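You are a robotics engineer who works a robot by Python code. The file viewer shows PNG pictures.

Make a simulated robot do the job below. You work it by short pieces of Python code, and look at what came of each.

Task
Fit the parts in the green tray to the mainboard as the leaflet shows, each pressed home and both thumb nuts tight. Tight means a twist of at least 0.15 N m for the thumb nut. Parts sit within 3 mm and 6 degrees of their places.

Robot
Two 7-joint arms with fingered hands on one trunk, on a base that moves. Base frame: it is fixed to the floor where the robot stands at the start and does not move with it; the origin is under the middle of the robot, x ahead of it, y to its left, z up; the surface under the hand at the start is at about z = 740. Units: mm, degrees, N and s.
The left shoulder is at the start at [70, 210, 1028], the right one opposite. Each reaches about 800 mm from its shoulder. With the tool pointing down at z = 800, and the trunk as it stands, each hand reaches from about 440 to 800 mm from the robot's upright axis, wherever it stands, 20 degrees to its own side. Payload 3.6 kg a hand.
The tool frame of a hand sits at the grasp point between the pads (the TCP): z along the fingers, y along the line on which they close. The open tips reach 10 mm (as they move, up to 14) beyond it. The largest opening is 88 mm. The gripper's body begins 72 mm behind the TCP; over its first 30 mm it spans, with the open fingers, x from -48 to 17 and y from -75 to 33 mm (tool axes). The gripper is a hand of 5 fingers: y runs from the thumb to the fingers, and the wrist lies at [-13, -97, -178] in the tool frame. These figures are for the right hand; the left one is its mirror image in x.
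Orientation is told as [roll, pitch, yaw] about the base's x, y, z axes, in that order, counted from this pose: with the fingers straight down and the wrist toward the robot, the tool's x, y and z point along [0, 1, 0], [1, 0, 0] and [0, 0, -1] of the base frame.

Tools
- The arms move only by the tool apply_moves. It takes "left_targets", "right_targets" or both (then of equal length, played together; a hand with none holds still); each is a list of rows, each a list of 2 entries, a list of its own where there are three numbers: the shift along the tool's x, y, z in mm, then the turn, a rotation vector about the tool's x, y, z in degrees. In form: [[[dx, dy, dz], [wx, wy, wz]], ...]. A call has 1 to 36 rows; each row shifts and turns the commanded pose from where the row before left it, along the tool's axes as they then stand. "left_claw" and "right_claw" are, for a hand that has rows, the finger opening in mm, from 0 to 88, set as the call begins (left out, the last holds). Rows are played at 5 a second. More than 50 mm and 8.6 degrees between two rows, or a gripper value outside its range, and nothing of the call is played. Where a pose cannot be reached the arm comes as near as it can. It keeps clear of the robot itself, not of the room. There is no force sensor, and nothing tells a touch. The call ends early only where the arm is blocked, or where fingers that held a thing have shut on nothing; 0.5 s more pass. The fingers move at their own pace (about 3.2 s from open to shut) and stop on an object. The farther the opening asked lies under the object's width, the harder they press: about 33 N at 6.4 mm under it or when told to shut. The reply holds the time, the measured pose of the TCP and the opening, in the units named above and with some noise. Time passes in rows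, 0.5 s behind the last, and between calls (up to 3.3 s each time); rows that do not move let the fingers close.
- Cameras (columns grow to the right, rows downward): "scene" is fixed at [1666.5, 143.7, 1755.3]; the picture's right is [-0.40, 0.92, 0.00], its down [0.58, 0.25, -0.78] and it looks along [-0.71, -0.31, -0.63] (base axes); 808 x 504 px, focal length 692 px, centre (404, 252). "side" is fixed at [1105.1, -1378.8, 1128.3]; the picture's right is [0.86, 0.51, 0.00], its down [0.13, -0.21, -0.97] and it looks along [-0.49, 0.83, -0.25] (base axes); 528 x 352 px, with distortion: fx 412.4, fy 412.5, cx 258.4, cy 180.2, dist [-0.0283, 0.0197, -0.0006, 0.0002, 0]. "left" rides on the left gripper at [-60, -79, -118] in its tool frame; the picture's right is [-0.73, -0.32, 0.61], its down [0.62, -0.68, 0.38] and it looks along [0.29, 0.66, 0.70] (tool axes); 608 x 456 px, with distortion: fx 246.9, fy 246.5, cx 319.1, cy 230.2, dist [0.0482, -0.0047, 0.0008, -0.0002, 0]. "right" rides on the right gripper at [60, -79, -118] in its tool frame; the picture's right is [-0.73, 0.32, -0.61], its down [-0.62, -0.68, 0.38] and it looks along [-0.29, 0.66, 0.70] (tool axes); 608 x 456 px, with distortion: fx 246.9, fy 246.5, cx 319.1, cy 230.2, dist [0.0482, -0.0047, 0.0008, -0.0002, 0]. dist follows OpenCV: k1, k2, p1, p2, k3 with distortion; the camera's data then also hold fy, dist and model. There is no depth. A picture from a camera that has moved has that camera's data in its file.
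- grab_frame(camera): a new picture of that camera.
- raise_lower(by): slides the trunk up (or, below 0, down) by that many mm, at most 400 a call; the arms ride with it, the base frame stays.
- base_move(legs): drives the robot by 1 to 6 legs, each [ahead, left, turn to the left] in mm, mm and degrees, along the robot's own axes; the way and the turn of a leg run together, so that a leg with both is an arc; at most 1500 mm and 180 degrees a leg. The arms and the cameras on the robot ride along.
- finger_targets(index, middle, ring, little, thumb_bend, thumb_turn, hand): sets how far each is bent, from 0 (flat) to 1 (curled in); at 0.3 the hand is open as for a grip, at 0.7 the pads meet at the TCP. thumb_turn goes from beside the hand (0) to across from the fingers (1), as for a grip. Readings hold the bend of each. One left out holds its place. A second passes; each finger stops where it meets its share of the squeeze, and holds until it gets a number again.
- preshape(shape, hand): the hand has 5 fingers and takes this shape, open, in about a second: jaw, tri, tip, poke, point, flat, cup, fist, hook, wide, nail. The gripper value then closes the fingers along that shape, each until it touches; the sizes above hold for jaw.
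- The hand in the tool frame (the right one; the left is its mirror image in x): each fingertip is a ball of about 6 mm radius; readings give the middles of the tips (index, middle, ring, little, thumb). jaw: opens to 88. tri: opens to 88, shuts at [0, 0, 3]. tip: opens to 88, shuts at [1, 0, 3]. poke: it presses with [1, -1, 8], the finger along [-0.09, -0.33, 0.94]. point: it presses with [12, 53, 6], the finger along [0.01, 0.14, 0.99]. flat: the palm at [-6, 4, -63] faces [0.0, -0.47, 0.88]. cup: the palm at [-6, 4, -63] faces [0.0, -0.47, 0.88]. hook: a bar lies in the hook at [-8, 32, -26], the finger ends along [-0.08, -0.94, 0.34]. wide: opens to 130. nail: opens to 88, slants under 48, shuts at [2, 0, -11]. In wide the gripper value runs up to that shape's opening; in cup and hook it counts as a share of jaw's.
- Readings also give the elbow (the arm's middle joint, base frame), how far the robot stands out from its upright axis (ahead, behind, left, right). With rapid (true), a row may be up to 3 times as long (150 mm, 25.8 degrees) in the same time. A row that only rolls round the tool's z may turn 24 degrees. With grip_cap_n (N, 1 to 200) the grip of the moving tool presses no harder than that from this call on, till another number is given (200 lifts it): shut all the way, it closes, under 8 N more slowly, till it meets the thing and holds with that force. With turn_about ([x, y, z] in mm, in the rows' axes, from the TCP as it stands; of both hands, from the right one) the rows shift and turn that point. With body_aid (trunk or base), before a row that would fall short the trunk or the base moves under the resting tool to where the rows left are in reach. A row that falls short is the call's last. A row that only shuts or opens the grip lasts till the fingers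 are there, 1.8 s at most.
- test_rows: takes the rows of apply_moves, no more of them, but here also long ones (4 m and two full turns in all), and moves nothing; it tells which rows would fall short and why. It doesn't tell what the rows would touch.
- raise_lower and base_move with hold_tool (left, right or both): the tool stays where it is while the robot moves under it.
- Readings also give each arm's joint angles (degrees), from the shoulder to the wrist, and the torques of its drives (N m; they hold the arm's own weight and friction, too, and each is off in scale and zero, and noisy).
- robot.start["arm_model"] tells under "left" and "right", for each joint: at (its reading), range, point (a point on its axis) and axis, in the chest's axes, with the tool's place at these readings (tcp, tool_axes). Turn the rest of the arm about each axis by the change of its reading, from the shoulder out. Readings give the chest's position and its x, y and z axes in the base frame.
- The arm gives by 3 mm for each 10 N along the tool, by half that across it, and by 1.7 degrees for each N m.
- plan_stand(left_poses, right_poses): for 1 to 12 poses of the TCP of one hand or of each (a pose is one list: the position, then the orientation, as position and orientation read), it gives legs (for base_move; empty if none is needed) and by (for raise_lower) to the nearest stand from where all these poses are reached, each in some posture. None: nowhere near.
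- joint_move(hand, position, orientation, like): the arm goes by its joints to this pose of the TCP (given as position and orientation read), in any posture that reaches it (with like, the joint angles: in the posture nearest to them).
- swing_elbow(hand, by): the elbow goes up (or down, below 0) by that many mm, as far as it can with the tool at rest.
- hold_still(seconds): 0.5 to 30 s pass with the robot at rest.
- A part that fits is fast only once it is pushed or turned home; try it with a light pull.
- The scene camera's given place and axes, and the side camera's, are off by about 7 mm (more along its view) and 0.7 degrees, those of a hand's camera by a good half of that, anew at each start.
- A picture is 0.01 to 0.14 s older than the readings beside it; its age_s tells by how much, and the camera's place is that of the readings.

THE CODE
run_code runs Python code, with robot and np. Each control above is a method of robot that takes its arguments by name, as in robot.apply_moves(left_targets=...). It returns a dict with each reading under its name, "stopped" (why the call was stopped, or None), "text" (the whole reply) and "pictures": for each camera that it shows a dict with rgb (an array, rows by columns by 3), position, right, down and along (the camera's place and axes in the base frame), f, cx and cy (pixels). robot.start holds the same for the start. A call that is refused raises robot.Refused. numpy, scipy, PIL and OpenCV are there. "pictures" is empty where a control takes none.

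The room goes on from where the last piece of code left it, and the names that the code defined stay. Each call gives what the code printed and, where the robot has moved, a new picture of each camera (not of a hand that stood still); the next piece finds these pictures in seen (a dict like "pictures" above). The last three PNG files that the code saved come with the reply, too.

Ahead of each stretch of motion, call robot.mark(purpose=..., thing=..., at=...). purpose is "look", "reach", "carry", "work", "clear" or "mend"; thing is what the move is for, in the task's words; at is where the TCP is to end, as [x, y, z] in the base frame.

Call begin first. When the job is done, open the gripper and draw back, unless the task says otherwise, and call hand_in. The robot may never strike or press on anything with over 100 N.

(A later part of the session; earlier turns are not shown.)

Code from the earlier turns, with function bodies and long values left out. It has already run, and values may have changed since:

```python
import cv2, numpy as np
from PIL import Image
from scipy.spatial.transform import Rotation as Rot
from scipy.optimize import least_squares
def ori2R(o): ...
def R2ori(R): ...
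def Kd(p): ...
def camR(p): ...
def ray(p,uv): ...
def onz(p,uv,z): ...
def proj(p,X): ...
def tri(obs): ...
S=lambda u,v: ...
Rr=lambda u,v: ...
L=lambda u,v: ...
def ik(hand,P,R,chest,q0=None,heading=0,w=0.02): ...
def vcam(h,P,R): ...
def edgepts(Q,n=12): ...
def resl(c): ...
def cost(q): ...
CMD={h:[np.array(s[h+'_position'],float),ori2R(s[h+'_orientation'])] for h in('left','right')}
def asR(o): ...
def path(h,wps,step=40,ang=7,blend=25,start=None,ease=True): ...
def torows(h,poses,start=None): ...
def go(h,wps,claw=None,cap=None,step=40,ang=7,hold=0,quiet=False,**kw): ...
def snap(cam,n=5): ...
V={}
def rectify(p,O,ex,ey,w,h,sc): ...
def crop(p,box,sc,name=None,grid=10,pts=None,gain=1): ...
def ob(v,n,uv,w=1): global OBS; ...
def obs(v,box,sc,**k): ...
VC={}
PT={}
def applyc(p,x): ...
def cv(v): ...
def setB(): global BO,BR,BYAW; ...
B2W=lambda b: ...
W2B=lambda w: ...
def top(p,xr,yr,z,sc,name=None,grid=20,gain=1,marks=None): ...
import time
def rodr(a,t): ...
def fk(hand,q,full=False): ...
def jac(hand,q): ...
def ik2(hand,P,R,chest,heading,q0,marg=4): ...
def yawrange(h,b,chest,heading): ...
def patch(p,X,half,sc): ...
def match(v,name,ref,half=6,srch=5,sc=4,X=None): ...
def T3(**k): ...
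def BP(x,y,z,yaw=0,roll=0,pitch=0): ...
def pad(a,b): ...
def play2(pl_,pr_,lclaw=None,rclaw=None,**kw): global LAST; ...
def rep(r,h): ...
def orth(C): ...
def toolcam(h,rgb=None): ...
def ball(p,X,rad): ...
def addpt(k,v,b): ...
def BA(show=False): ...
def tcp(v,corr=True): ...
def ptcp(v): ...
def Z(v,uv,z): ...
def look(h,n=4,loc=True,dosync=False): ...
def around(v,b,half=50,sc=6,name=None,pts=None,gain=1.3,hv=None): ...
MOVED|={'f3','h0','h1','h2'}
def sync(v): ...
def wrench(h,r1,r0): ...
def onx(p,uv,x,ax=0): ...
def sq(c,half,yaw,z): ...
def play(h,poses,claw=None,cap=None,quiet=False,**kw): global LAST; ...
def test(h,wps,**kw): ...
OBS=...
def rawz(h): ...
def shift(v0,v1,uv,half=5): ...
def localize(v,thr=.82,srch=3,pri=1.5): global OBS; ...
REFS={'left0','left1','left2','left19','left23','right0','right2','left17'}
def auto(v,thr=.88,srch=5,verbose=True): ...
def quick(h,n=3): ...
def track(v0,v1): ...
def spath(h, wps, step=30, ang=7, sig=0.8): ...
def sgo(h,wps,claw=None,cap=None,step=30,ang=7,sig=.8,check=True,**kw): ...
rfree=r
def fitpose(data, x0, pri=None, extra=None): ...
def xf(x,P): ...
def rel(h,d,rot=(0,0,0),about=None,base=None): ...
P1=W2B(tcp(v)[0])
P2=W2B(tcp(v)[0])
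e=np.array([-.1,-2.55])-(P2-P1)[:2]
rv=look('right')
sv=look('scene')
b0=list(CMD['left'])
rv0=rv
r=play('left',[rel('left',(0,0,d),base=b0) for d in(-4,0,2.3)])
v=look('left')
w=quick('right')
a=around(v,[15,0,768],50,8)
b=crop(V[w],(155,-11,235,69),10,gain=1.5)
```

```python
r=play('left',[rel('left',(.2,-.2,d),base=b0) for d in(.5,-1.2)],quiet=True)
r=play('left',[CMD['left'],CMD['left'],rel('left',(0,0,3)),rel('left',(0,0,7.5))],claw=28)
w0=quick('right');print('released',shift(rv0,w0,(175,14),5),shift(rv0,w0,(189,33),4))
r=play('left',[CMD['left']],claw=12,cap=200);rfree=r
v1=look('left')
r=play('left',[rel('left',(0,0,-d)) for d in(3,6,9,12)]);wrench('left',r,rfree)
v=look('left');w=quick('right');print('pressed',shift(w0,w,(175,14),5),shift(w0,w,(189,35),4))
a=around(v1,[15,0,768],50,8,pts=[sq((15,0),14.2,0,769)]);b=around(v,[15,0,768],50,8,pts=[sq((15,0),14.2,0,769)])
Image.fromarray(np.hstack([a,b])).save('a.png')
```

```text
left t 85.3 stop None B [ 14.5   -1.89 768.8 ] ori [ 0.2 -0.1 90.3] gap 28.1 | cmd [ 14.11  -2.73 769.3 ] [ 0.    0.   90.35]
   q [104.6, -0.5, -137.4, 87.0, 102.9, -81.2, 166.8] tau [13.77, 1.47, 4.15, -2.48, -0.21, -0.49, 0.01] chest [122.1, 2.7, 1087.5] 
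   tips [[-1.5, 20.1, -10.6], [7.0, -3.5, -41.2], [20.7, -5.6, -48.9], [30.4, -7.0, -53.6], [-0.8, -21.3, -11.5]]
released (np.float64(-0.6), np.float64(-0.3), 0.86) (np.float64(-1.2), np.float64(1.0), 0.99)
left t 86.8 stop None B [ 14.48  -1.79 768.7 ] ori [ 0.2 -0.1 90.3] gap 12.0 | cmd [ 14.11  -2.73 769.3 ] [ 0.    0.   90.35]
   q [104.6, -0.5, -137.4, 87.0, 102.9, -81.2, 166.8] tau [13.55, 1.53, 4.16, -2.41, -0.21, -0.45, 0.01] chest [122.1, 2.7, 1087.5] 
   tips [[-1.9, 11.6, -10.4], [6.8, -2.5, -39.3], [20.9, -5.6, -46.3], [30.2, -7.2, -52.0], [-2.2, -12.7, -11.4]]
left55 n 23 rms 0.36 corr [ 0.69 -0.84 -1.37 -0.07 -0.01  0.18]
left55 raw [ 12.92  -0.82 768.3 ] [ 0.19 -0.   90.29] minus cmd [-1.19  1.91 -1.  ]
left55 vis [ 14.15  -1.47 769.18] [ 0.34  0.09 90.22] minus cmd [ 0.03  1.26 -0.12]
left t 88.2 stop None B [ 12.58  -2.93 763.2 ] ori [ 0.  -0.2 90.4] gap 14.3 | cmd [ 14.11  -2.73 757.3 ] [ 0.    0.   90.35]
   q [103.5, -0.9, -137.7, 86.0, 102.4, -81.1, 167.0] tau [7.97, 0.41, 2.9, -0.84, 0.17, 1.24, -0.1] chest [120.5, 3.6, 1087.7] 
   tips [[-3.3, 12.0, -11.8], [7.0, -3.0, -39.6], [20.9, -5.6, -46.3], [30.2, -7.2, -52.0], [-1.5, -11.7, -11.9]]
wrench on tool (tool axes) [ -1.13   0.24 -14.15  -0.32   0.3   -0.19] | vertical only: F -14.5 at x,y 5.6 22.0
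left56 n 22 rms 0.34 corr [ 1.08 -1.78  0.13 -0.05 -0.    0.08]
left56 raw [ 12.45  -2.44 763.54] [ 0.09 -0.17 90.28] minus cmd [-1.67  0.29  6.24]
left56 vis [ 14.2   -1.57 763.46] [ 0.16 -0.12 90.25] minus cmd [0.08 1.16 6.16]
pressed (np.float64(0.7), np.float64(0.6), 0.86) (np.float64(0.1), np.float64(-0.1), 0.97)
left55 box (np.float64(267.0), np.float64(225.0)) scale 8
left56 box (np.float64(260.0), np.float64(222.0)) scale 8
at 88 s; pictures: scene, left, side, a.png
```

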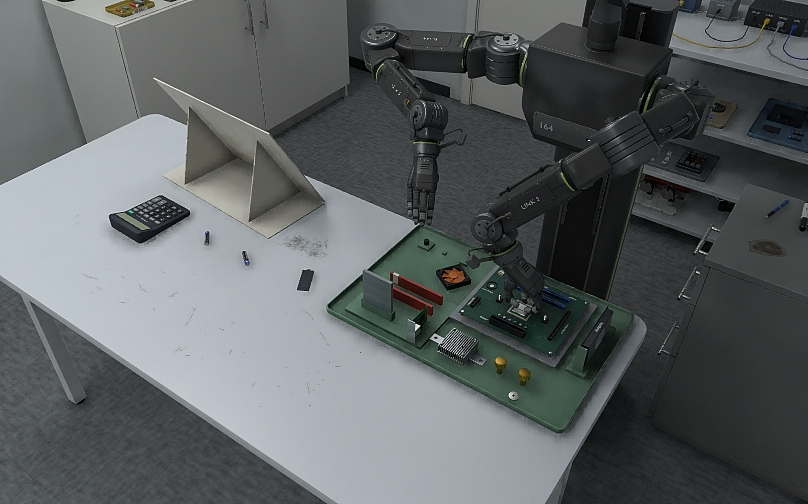

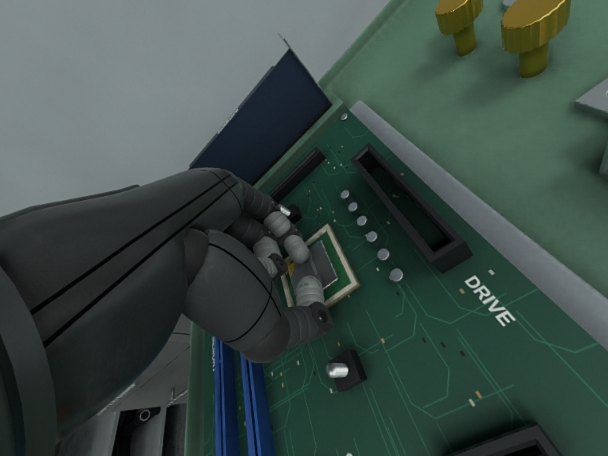

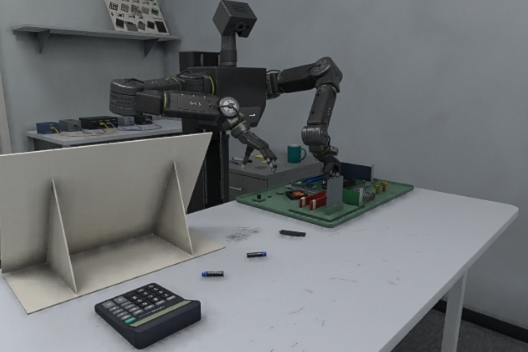

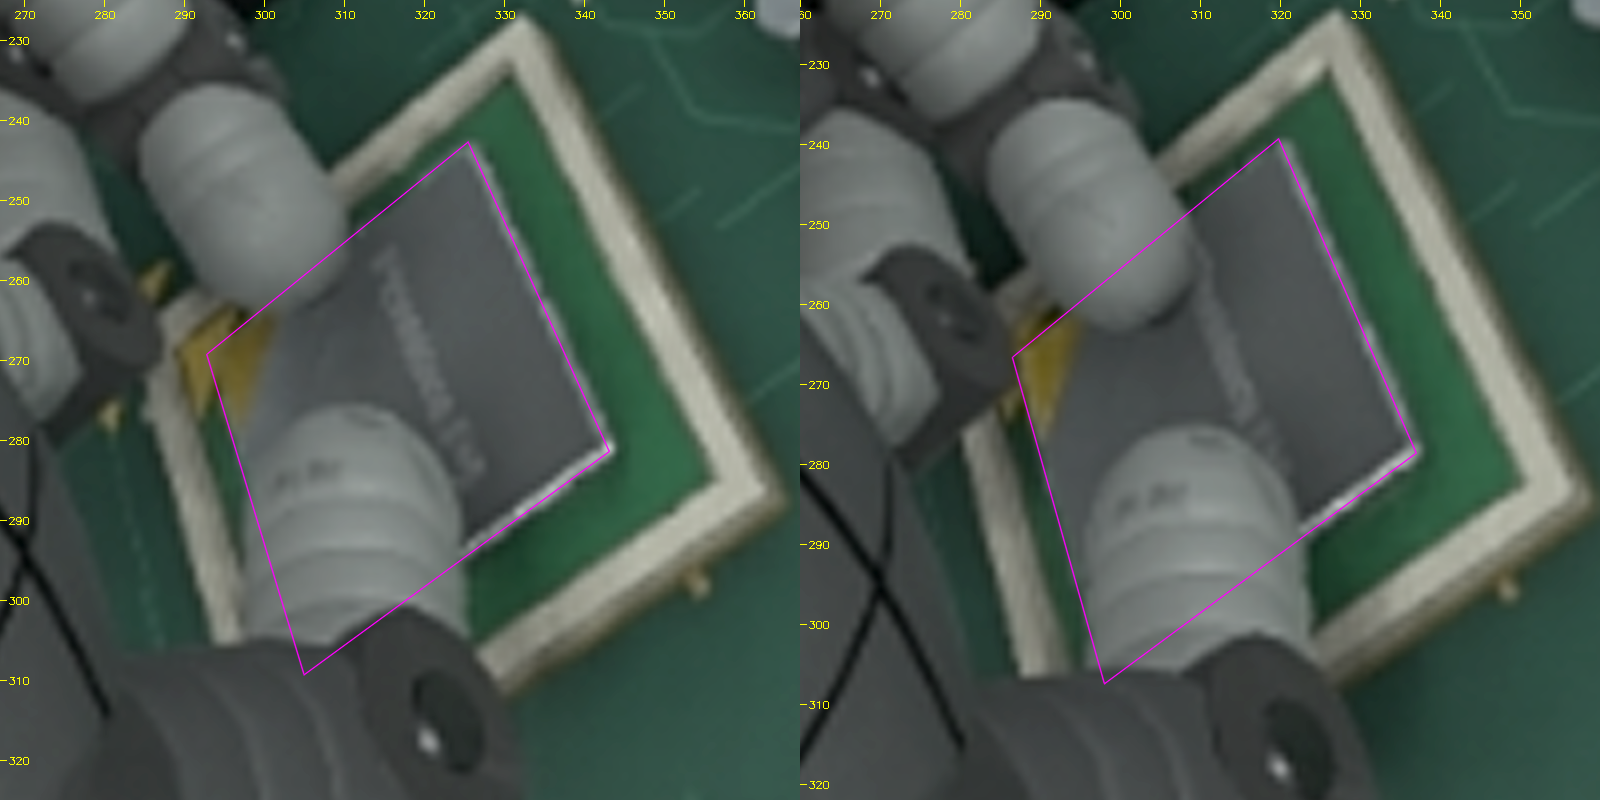

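```python
CMD['left']=list(rel('left',(0,1.2,0),(.3,.1,-.1)))
def tool_xy(yaw,xt,yt):
    a=np.radians(yaw);return np.array([-np.sin(a)*xt+np.cos(a)*yt,np.cos(a)*xt+np.sin(a)*yt])
cn=W2B(PT['coin'])
for cy in(-75,-68,-60):
    g=cn[:2]+tool_xy(cy,1,0)
    if test('left',[BP(15,0,805,85),BP(120,50,815,0),BP(*g,795,cy),BP(*g,737,cy)],ang=8):break
print(cy)
robot.mark(purpose='reach',thing='coin cell',at=B2W([*g,739]).tolist())
r=sgo('left',[BP(15,-1,800,88),BP(50,18,815,65)],claw=25,step=[14,20],ang=8)
vA=look('left')
r=sgo('left',[BP(125,52,815,0),BP(*g,795,cy),BP(*g,754,cy)],step=[25,25,12],ang=8);rfree=r
v=look('left')
def circ(c,rad,z,n=33):
    t=np.linspace(0,2*np.pi,n);return np.c_[c[0]+rad*np.cos(t),c[1]+rad*np.sin(t),z+0*t]
around(v,cn,60,8,'a.png',pts=[circ(cn,10,cn[2])]);crop(V[vA],(200,100,608,456),3.5,'b.png',20)
```

```text
24 left hand would fall short: row 23, 24 (row 23: the arm is stretched; short by 27.0 mm and 0.0 degrees; the last pose is in reach with the trunk moved by -100.0 mm; with body_aid the robot looks for a place from which the rows are in reach)
23 left hand would fall short: row 23 (row 23: the arm is stretched; short by 17.0 mm and 0.0 degrees; the last pose is in reach with the trunk moved by -50.0 mm; with body_aid the robot looks for a place from which the rows are in reach)
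22 every row is in reach
-60
left t 90.4 stop None B [ 47.99  18.96 814.9 ] ori [ 0.2  0.3 64.8] gap 25.2 | cmd [ 50.  18. 815.] [ 0.  0. 65.]
   q [113.8, 4.9, -139.3, 96.3, 91.0, -73.8, 148.2] tau [13.77, 1.97, 4.32, -2.51, -0.36, -0.36, 0.03] chest [121.8, 2.8, 1089.2] 
   tips [[-1.4, 19.0, -9.7], [7.4, -3.0, -38.5], [20.9, -6.1, -46.9], [31.2, -7.4, -52.0], [-1.7, -18.1, -12.5]]
left58 n 25 rms 0.31 corr [ 0.15  0.33 -0.32 -0.08  0.08  0.01]
left58 raw [ 49.42  19.67 814.75] [ 0.19  0.4  64.9 ] minus cmd [-0.58  1.67 -0.25]
left58 vis [ 49.13  19.01 814.59] [ 0.17  0.51 64.91] minus cmd [-0.87  1.01 -0.41]
left t 95.7 stop None B [207.22  85.7  752.2 ] ori [ -0.1  -0.2 -59.9] gap 25.2 | cmd [208.12  86.04 754.  ] [  0.   0. -60.]
   q [75.0, 22.8, -91.3, 35.7, 121.5, -52.1, -62.2] tau [16.3, 1.61, 4.24, -0.11, 0.16, 0.33, 0.04] chest [122.5, 3.2, 1086.6] 
   tips [[-1.4, 19.0, -9.7], [7.4, -3.0, -38.5], [20.9, -6.1, -46.9], [31.2, -7.4, -52.0], [-1.7, -18.1, -12.5]]
left59 few points 1
left59 raw [207.68  86.14 752.06] [ -0.11  -0.2  -59.94] minus cmd [-0.44  0.1  -1.94]
left59 vis [207.68  86.14 752.06] [ -0.11  -0.2  -59.94] minus cmd [-0.44  0.1  -1.94]
left59 box (np.float64(262.0), np.float64(219.0)) scale 8
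at 96 s; pictures: scene, left, side, a.png, b.png
```

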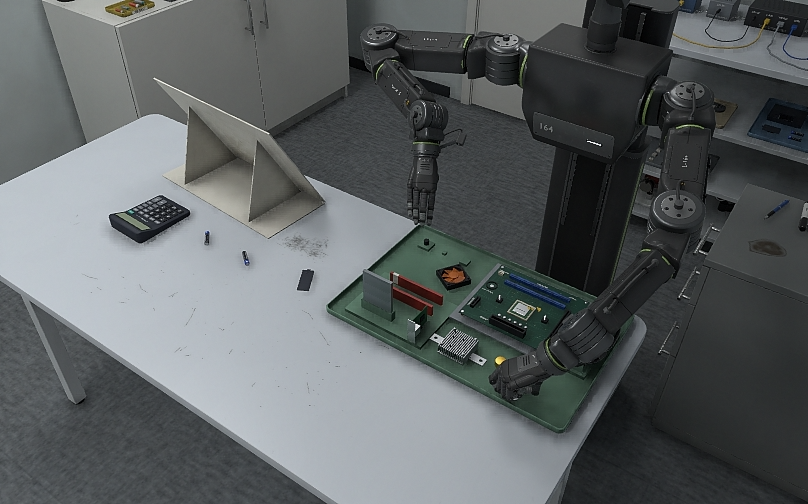

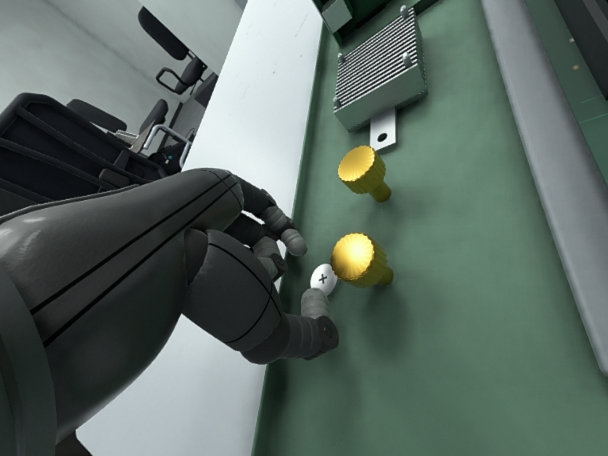

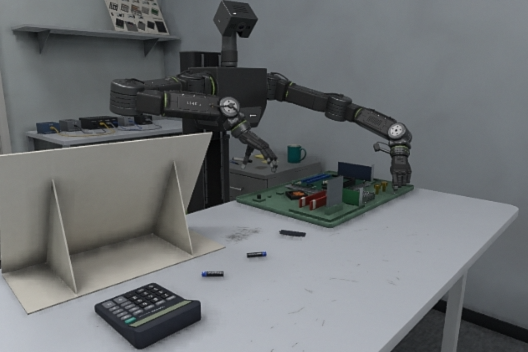

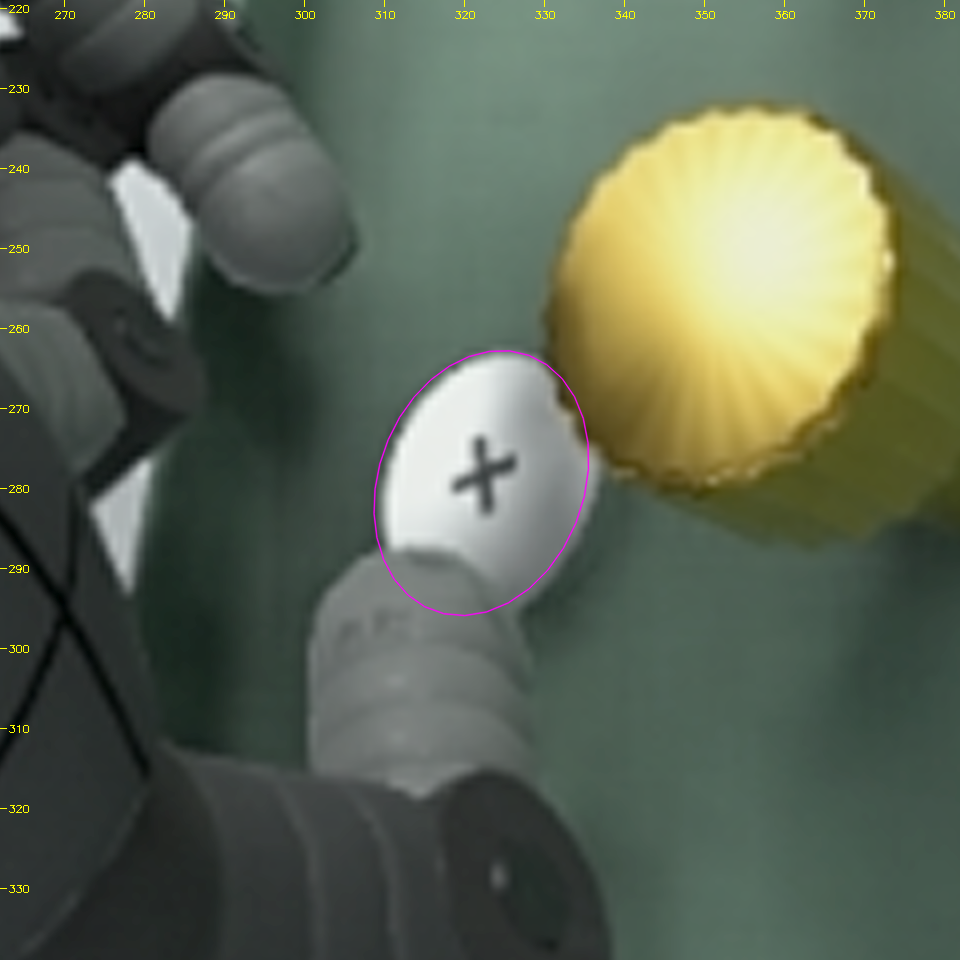

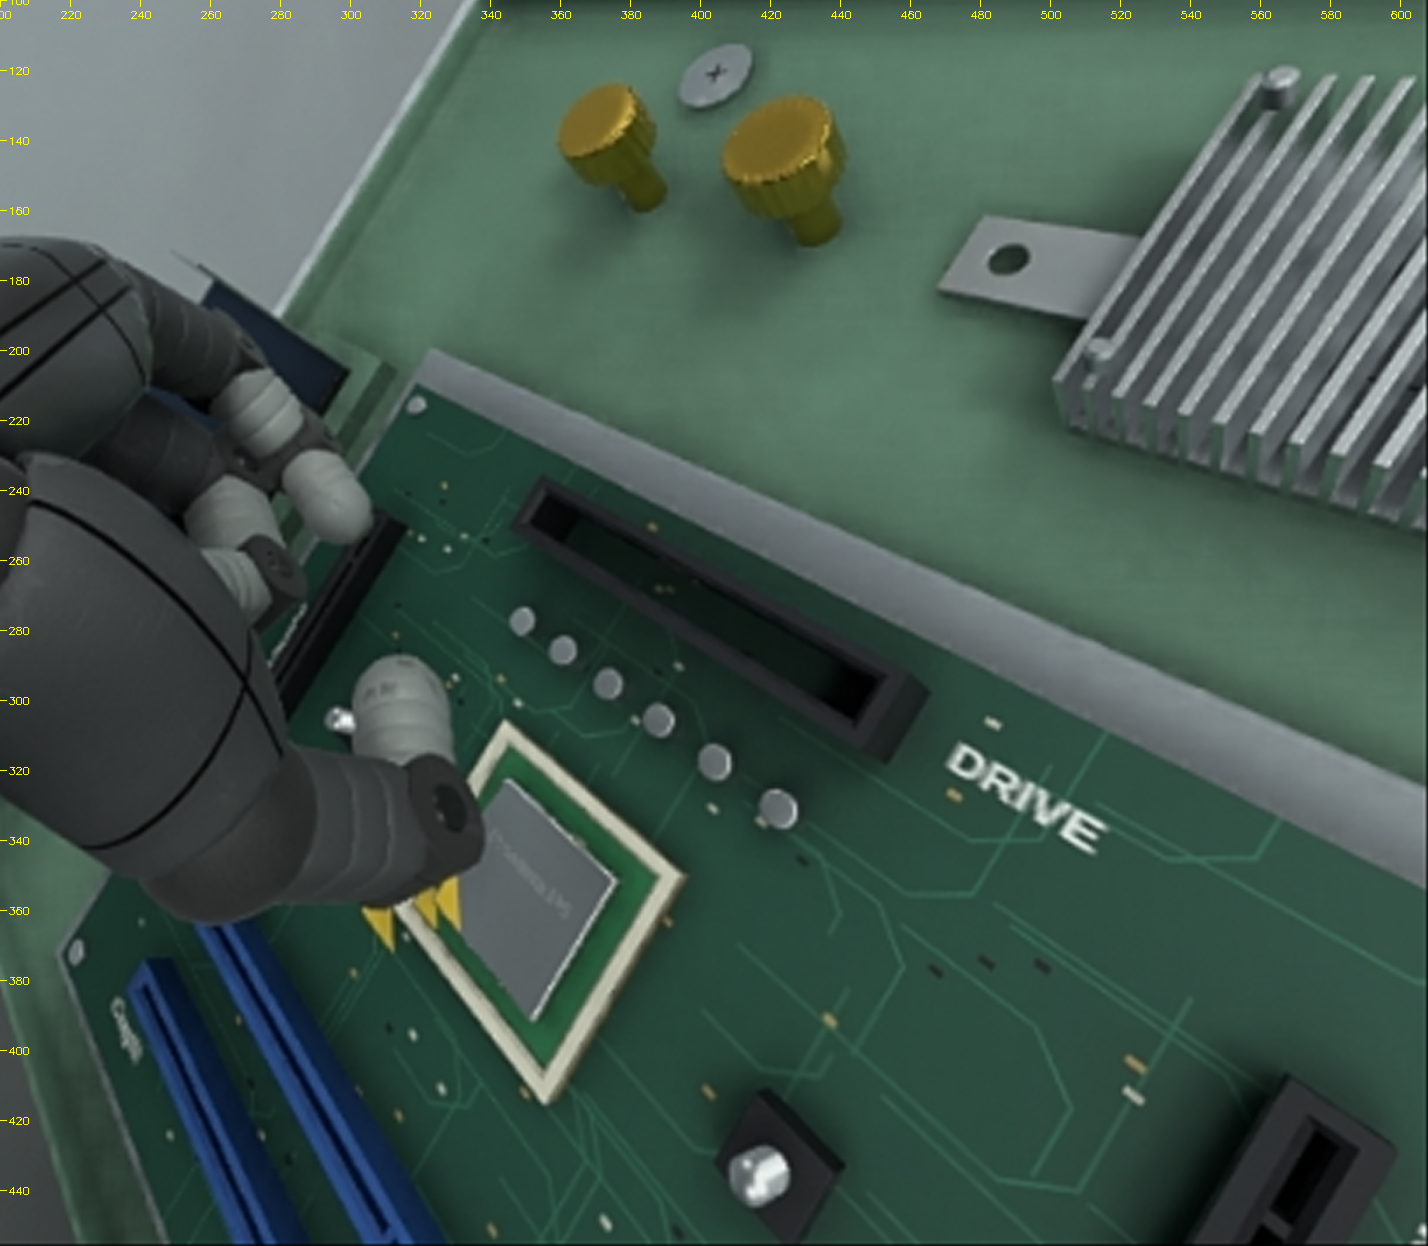

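```python
def resolve(v,pri=1.5):
    O=[o for o in OBS if o[0]==v];X=np.array([PT[o[1]] for o in O]);uv=np.array([o[2] for o in O]);w=np.array([o[3] for o in O])
    def f(x):
        VC[v]=x;return np.r_[((proj(cv(v),X)-uv)*w[:,None]/.25).ravel(),x/np.array([.6,.6,.6,.06,.06,.06])/pri]
    VC[v]=least_squares(f,np.zeros(6),loss='soft_l1',f_scale=1.5).x;print((proj(cv(v),X)-uv).round(1).tolist());ptcp(v)
auto(v,.75,3);ob(v,'coin',(322.5,278.3));resolve(v);sync(v)
g=cn[:2]+tool_xy(-60,1.3,-1.0)
r=go('left',[BP(*g,745,-60),BP(*g,736.3,-60)],step=4.5);wrench('left',r,rfree)
v=look('left');a=around(v,cn,50,8,pts=[circ(cn,10,cn[2])])
print('coin in tool',onx(toolcam('left'),(0,0),0,2)[:0])
Image.fromarray(a).save('a.png')
```

```text
left59 [('hsL', [-0.5, 0.7])]
[[-0.1, -0.1], [0.0, 0.1]]
left59 raw [207.68  86.14 752.06] [ -0.11  -0.2  -59.94] minus cmd [-0.44  0.1  -1.94]
left59 vis [207.69  86.65 752.9 ] [ -0.12  -0.22 -59.91] minus cmd [-0.43  0.61 -1.1 ]
left t 97.1 stop None B [206.03  84.11 739.  ] ori [ -0.1  -0.4 -59.9] gap 26.2 | cmd [207.88  87.06 736.3 ] [  0.   0. -60.]
   q [73.3, 21.1, -90.0, 31.9, 121.9, -52.3, -65.0] tau [12.97, 1.33, 3.34, -0.65, -0.17, -0.01, -0.02] chest [122.1, 3.0, 1086.7] 
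   tips [[-0.9, 18.4, -11.1], [7.4, -3.0, -38.5], [20.9, -6.1, -46.9], [31.2, -7.4, -52.0], [-1.7, -18.1, -12.5]]
wrench on tool (tool axes) [-9.8  -4.72 -8.2  -0.51  1.93 -1.15] | vertical only: F -4.9 at x,y 17.8 10.4
left60 few points 1
left60 raw [206.99  85.48 739.39] [ -0.13  -0.31 -59.98] minus cmd [-0.89 -1.57  3.09]
left60 vis [206.99  85.48 739.39] [ -0.13  -0.31 -59.98] minus cmd [-0.89 -1.57  3.09]
left60 box (np.float64(257.0), np.float64(224.0)) scale 8
coin in tool []
at 97 s; pictures: scene, left, side, a.png
```

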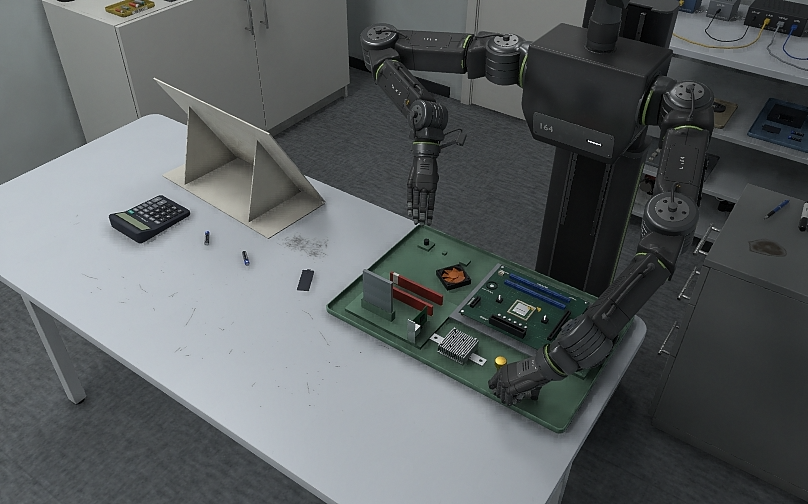

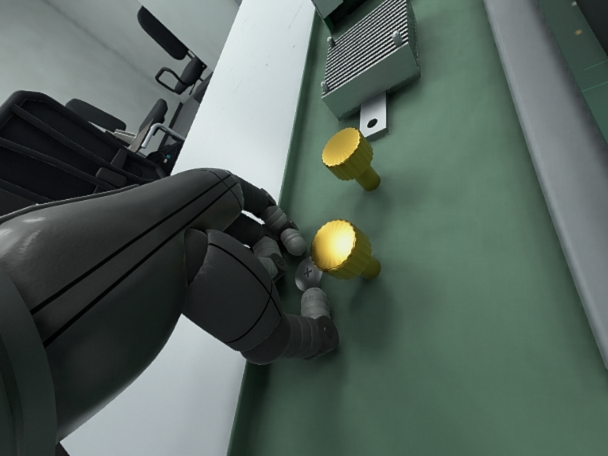

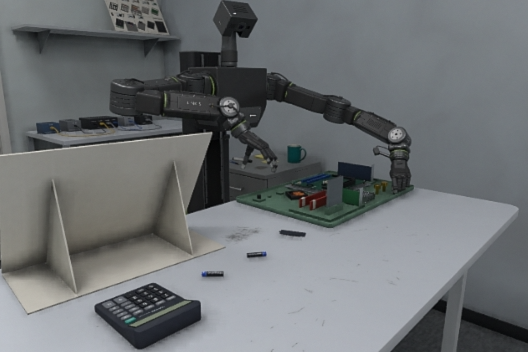

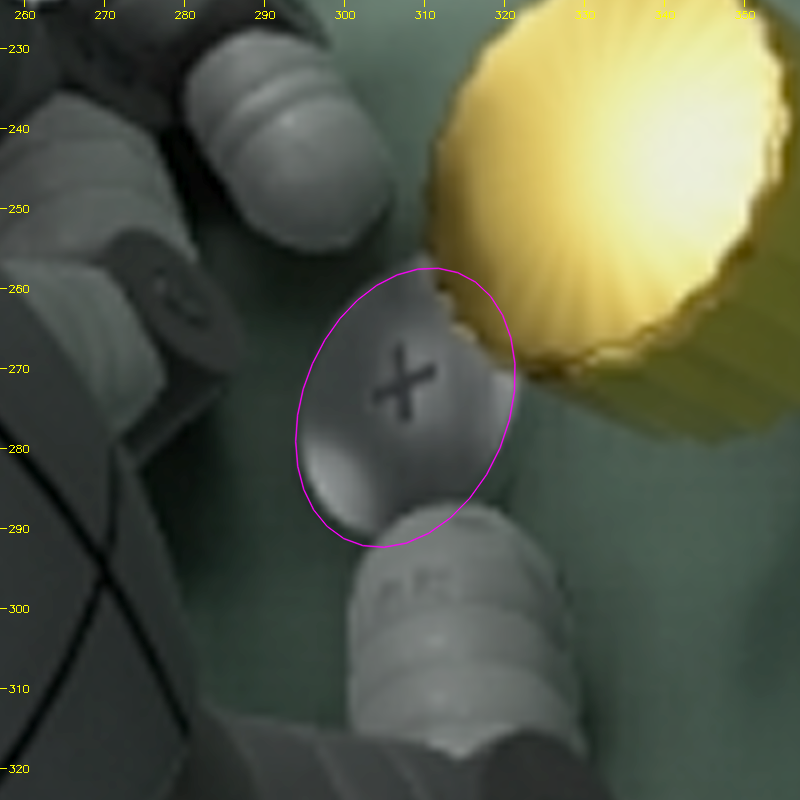

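```python
ct=onx(toolcam('left'),(307.3,271.7),-7,2);print(ct);assert abs(ct[0]+1.3)<1.2
MOVED.add('coin')
r=play('left',[CMD['left']]*5,claw=6,cap=5);v0=quick('left')
robot.mark(purpose='carry',thing='coin cell',at=B2W([-19,-88,762]).tolist())
r=play('left',[rel('left',(0,0,d)) for d in(3,6,10,14)]);w=quick('left')
KP=dict(plus=(307,272),idx=(300,256),th=(311,282));track(v0,w)
Image.fromarray(np.hstack([crop(V[a],(257,224,357,324),8,gain=1.4) for a in(v0,w)])).save('a.png')
```

```text
[-0.47  1.51 -7.  ]
left t 98.7 stop None B [205.79  84.26 738.6 ] ori [ -0.1  -0.2 -59.7] gap 17.4 | cmd [207.88  87.06 736.3 ] [  0.   0. -60.]
   q [73.2, 21.0, -90.0, 31.9, 121.8, -52.3, -65.0] tau [13.82, 1.54, 3.41, -0.35, -0.02, 0.13, 0.0] chest [122.0, 3.1, 1086.6] 
   tips [[-2.0, 13.7, -11.2], [7.7, -3.2, -47.1], [21.2, -6.1, -53.6], [30.8, -6.5, -58.0], [-2.1, -13.7, -11.9]]
left t 100.0 stop None B [207.62  86.2  750.5 ] ori [ -0.1  -0.1 -59.7] gap 16.9 | cmd [207.88  87.06 750.3 ] [  0.   0. -60.]
   q [74.6, 22.6, -90.3, 35.0, 120.7, -52.4, -62.5] tau [16.21, 1.61, 4.5, 0.11, 0.21, 0.17, 0.05] chest [122.5, 3.2, 1086.6] 
   tips [[-2.0, 13.7, -11.2], [7.0, -2.3, -47.8], [20.5, -4.7, -54.1], [31.0, -5.1, -57.9], [-2.1, -13.7, -11.9]]
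100.0 16.9 -47.8 {'plus': (2.2, 0.6, 0.87), 'idx': (0.2, 0.3, 0.98), 'th': (1.8, -0.1, 0.93)}
at 100 s; pictures: scene, left, side, a.png
```

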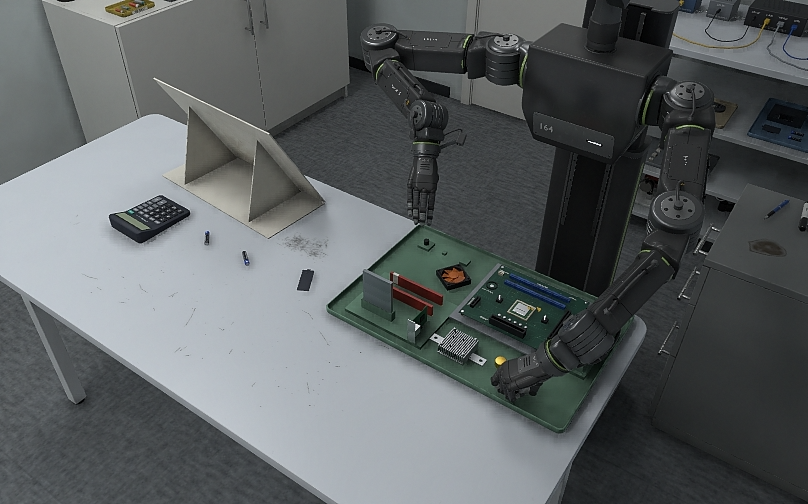

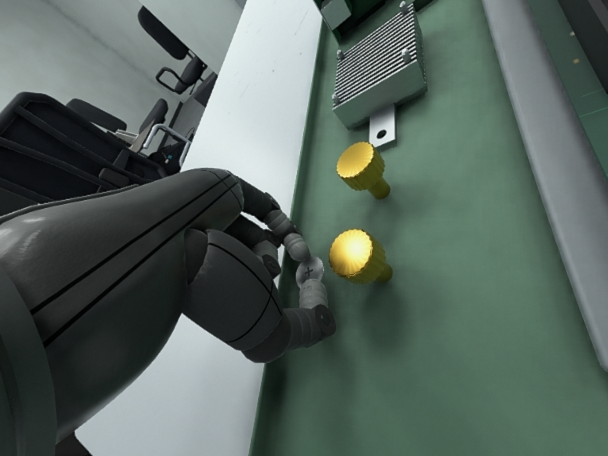

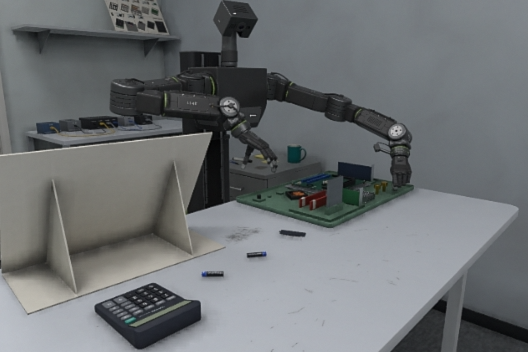

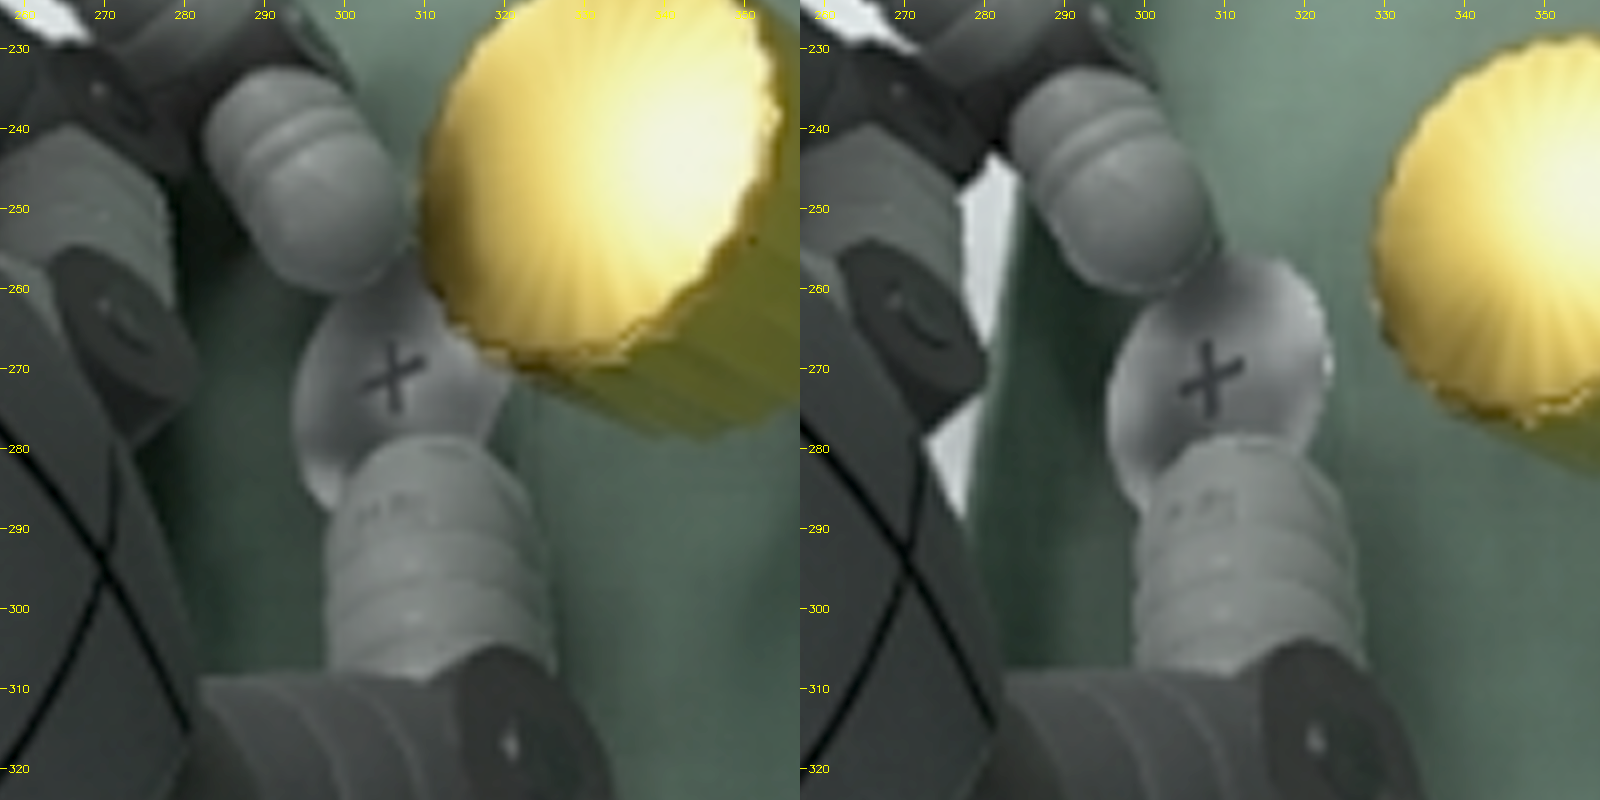

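```python
cl=W2B(PT['cellc']);print(cl);v0=w
g=cl[:2]+tool_xy(-90,1,-2)
r=sgo('left',[BP(206,86,790,-60),BP(170,58,797,-63),BP(10,-65,797,-86),BP(*g,790,-90),BP(*g,773,-90)],step=[9,16,20,14,7],ang=5,sig=1);rfree=r
v=look('left');track(v0,v);rv=look('right');sv=look('scene')
a=around(v,[*cl[:2],772],40,10);b=around(rv,[*cl[:2],772],40,10,gain=1.3)
Image.fromarray(np.hstack([a,b])).save('a.png');around(sv,[*cl[:2],772],28,14,'b.png')
```

```text
[-18.88 -88.15 763.39]
left t 105.5 stop None B [-18.78 -85.98 775.7 ] ori [ -0.1   0.  -90.1] gap 16.9 | cmd [-17.88 -86.15 773.  ] [  0.   0. -90.]
   q [85.7, 31.9, -108.6, 101.2, 100.7, -36.2, -30.3] tau [12.43, 1.04, 6.77, 0.16, 0.05, 0.46, 0.0] chest [122.4, 3.6, 1085.9] 
   tips [[-2.0, 13.7, -11.2], [7.0, -2.3, -47.8], [20.5, -4.7, -54.1], [31.0, -5.1, -57.9], [-2.1, -13.7, -11.9]]
left63 n 17 rms 0.31 corr [ 1.28 -0.25 -1.89 -0.12  0.07  0.07]
left63 raw [-17.4  -86.6  774.27] [ -0.02   0.   -90.01] minus cmd [ 0.48 -0.46  1.27]
left63 vis [-18.96 -84.8  774.73] [  0.01   0.16 -90.02] minus cmd [-1.09  1.35  1.73]
105.5 16.9 -47.8 {'plus': (0.3, -0.2, 0.84), 'idx': (2.5, -1.5, 0.92), 'th': (0.8, -3.1, 0.62)}
right64 n 14 rms 0.19 corr [-0.66  0.63 -0.33  0.04 -0.04  0.08]
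right64 raw [ -69.44 -291.14  849.24] [-0.18  0.11 30.1 ] minus cmd [ 0.89 -0.27 -0.44]
right64 vis [ -70.31 -291.24  848.78] [-0.09  0.08 30.08] minus cmd [ 0.01 -0.37 -0.9 ]
left63 box (np.float64(276.0), np.float64(234.0)) scale 10
right64 box (np.float64(163.0), np.float64(51.0)) scale 10
scene65 box (np.float64(464.0), np.float64(254.0)) scale 14
at 105 s; pictures: scene, left, side, a.png, b.png
```

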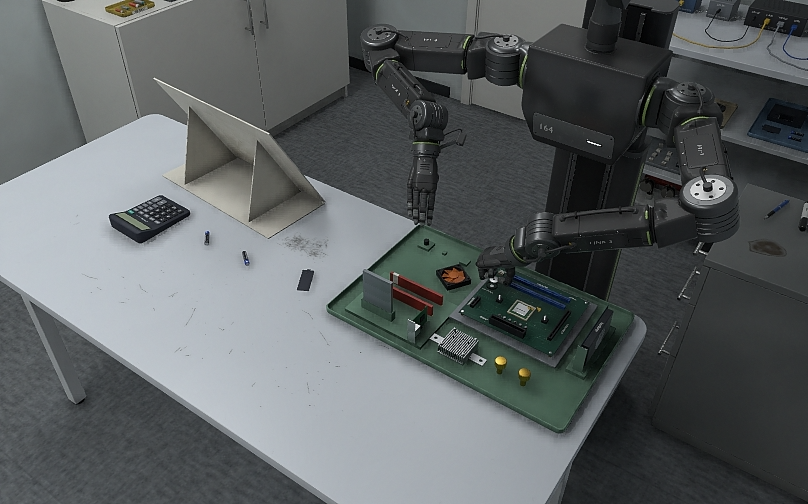

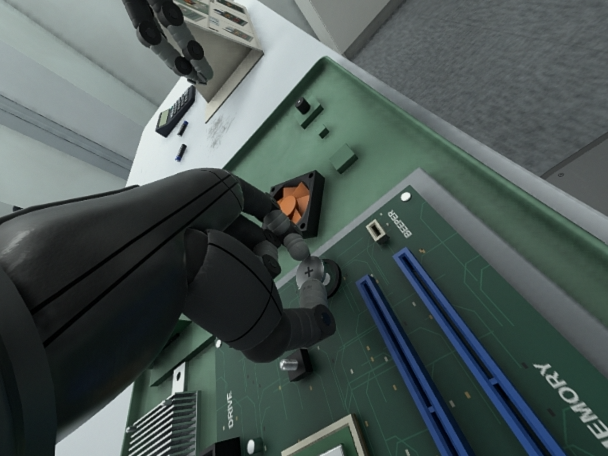

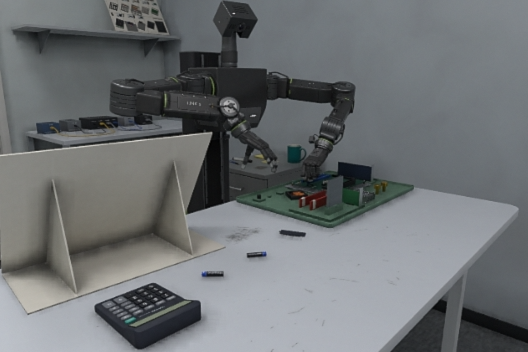

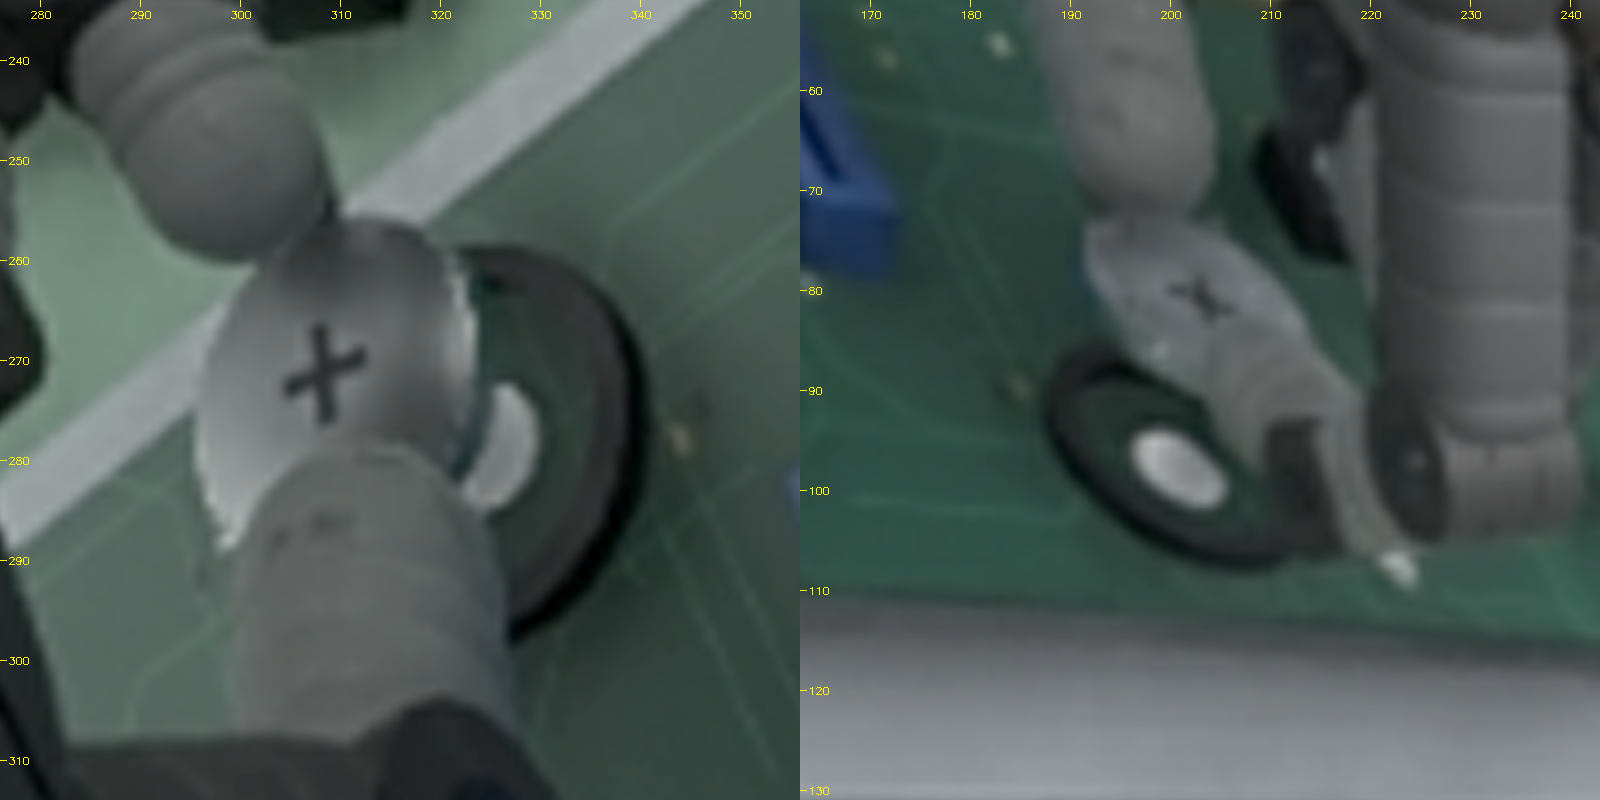

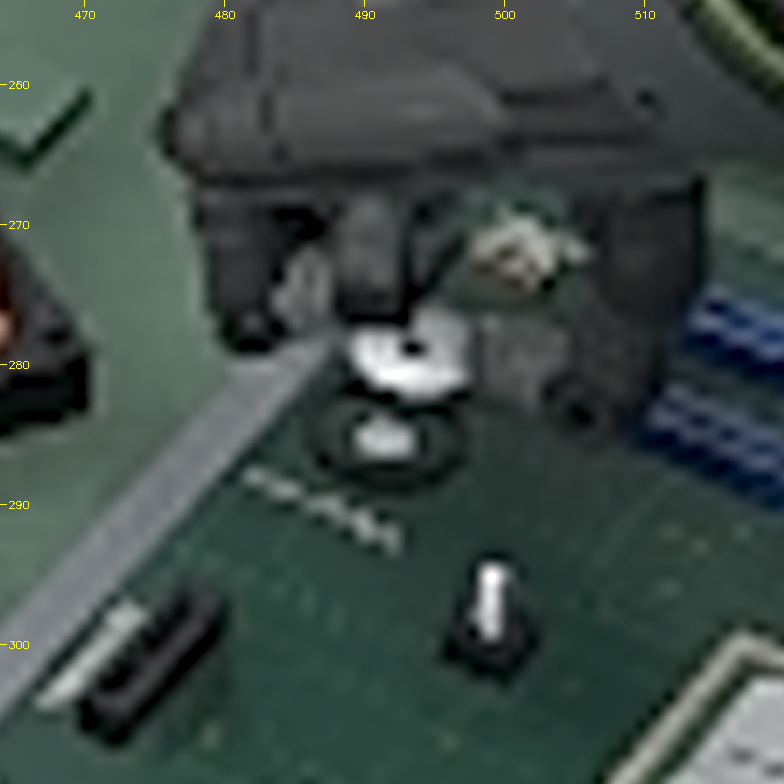

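```python
KEEP={'leaf2','left0','left1','left2','left17','left19','left23','left42','left58','left63','right0','right2','scene0','side0','right64'}
OBS=[o for o in OBS if o[0] in KEEP and not(o[1].startswith('sk') and o[0] in('left42','left58','left63','right64'))]
MOVED|={'skNL','skNR','skFR','skFL'};REFS|={'left58','left63','left42'}
t0=time.time();BA();setB();zb=PT['f0'][2];print('board z',zb,time.time()-t0)
cl=W2B(PT['cellc']);print(cl)
X=T3(**{v:(308.4,271.3),rv:(203.3,80.8)});print(X,T3(**{v:(308.4,271.3),rv:(203.3,80.8),sv:(493.3,278.7)}));ptcp(v)
rows=[]
for z in(zb+1.5,zb+2.5):
    rows.append(np.hstack([top(w,(-37,-1),(-106,-70),z,10,grid=5,gain=2,marks=[circ(cl,10.5,0),circ(cl,12.6,0)]) for w in('left19','left63','right0','right2')]))
Image.fromarray(np.vstack(rows)).save('a.png')
```

```text
scene [ 2.29 -3.31  7.49  0.08  1.23 -0.  ]
side [ 0.97  2.19 11.62  0.42  0.16  0.04]
left [ 5.14 -0.2   6.72 -0.46 -0.1  -0.65]
right [ 3.71  3.1   3.25 -0.19  0.33  0.01]
leaf2 [ 0.15  0.21  0.1  -0.06  0.03  0.01] rms 0.03 []
left0 [-0.08 -0.03 -0.32 -0.    0.06 -0.01] rms 0.12 []
left1 [ 0.23  0.23  1.06 -0.   -0.06  0.04] rms 0.11 []
left17 [-0.43  0.47 -0.26 -0.    0.01  0.01] rms 0.13 []
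left19 [-0.33 -0.74  0.11  0.12 -0.05 -0.03] rms 0.12 []
left2 [ 0.03 -0.87  0.59  0.03 -0.02 -0.05] rms 0.16 []
left23 [ 0.16  0.82  0.61 -0.06  0.    0.  ] rms 0.18 []
left42 [ 0.46 -0.43 -0.44 -0.02  0.01 -0.  ] rms 0.1 []
left58 [-0.25  0.9  -0.12 -0.04  0.04  0.01] rms 0.12 []
left63 [ 0.51 -0.23 -0.87 -0.03  0.03  0.  ] rms 0.1 []
right0 [ 0.34 -0.03 -0.27 -0.07  0.01  0.01] rms 0.17 []
right2 [-0.18 -0.41  0.45  0.11  0.02 -0.06] rms 0.17 []
right64 [-0.18  0.27 -0.24  0.02 -0.04  0.03] rms 0.11 []
scene0 None rms 0.21 []
side0 None rms 0.14 []
tips [[0.3, -0.6], [1.1, 1.2], [-1.4, 0.2], [-0.5, -0.3], [-0.2, -0.2], [-0.2, 0.0]]
[594.06 -12.4    0.  ] -12.32737075683255
board z 763.4875496532832 6.298123359680176
[-18.88 -88.09 763.84]
(array([-20.34, -85.82, 782.52]), np.float64(0.0)) (array([-20.2 , -86.15, 782.43]), np.float64(0.4))
left63 raw [-17.48 -86.02 774.27] [ -0.02   0.   -90.18] minus cmd [ 0.48 -0.46  1.27]
left63 vis [-18.26 -85.35 774.58] [ -0.03   0.05 -90.18] minus cmd [-0.31  0.22  1.58]
at 105 s; pictures: a.png
```

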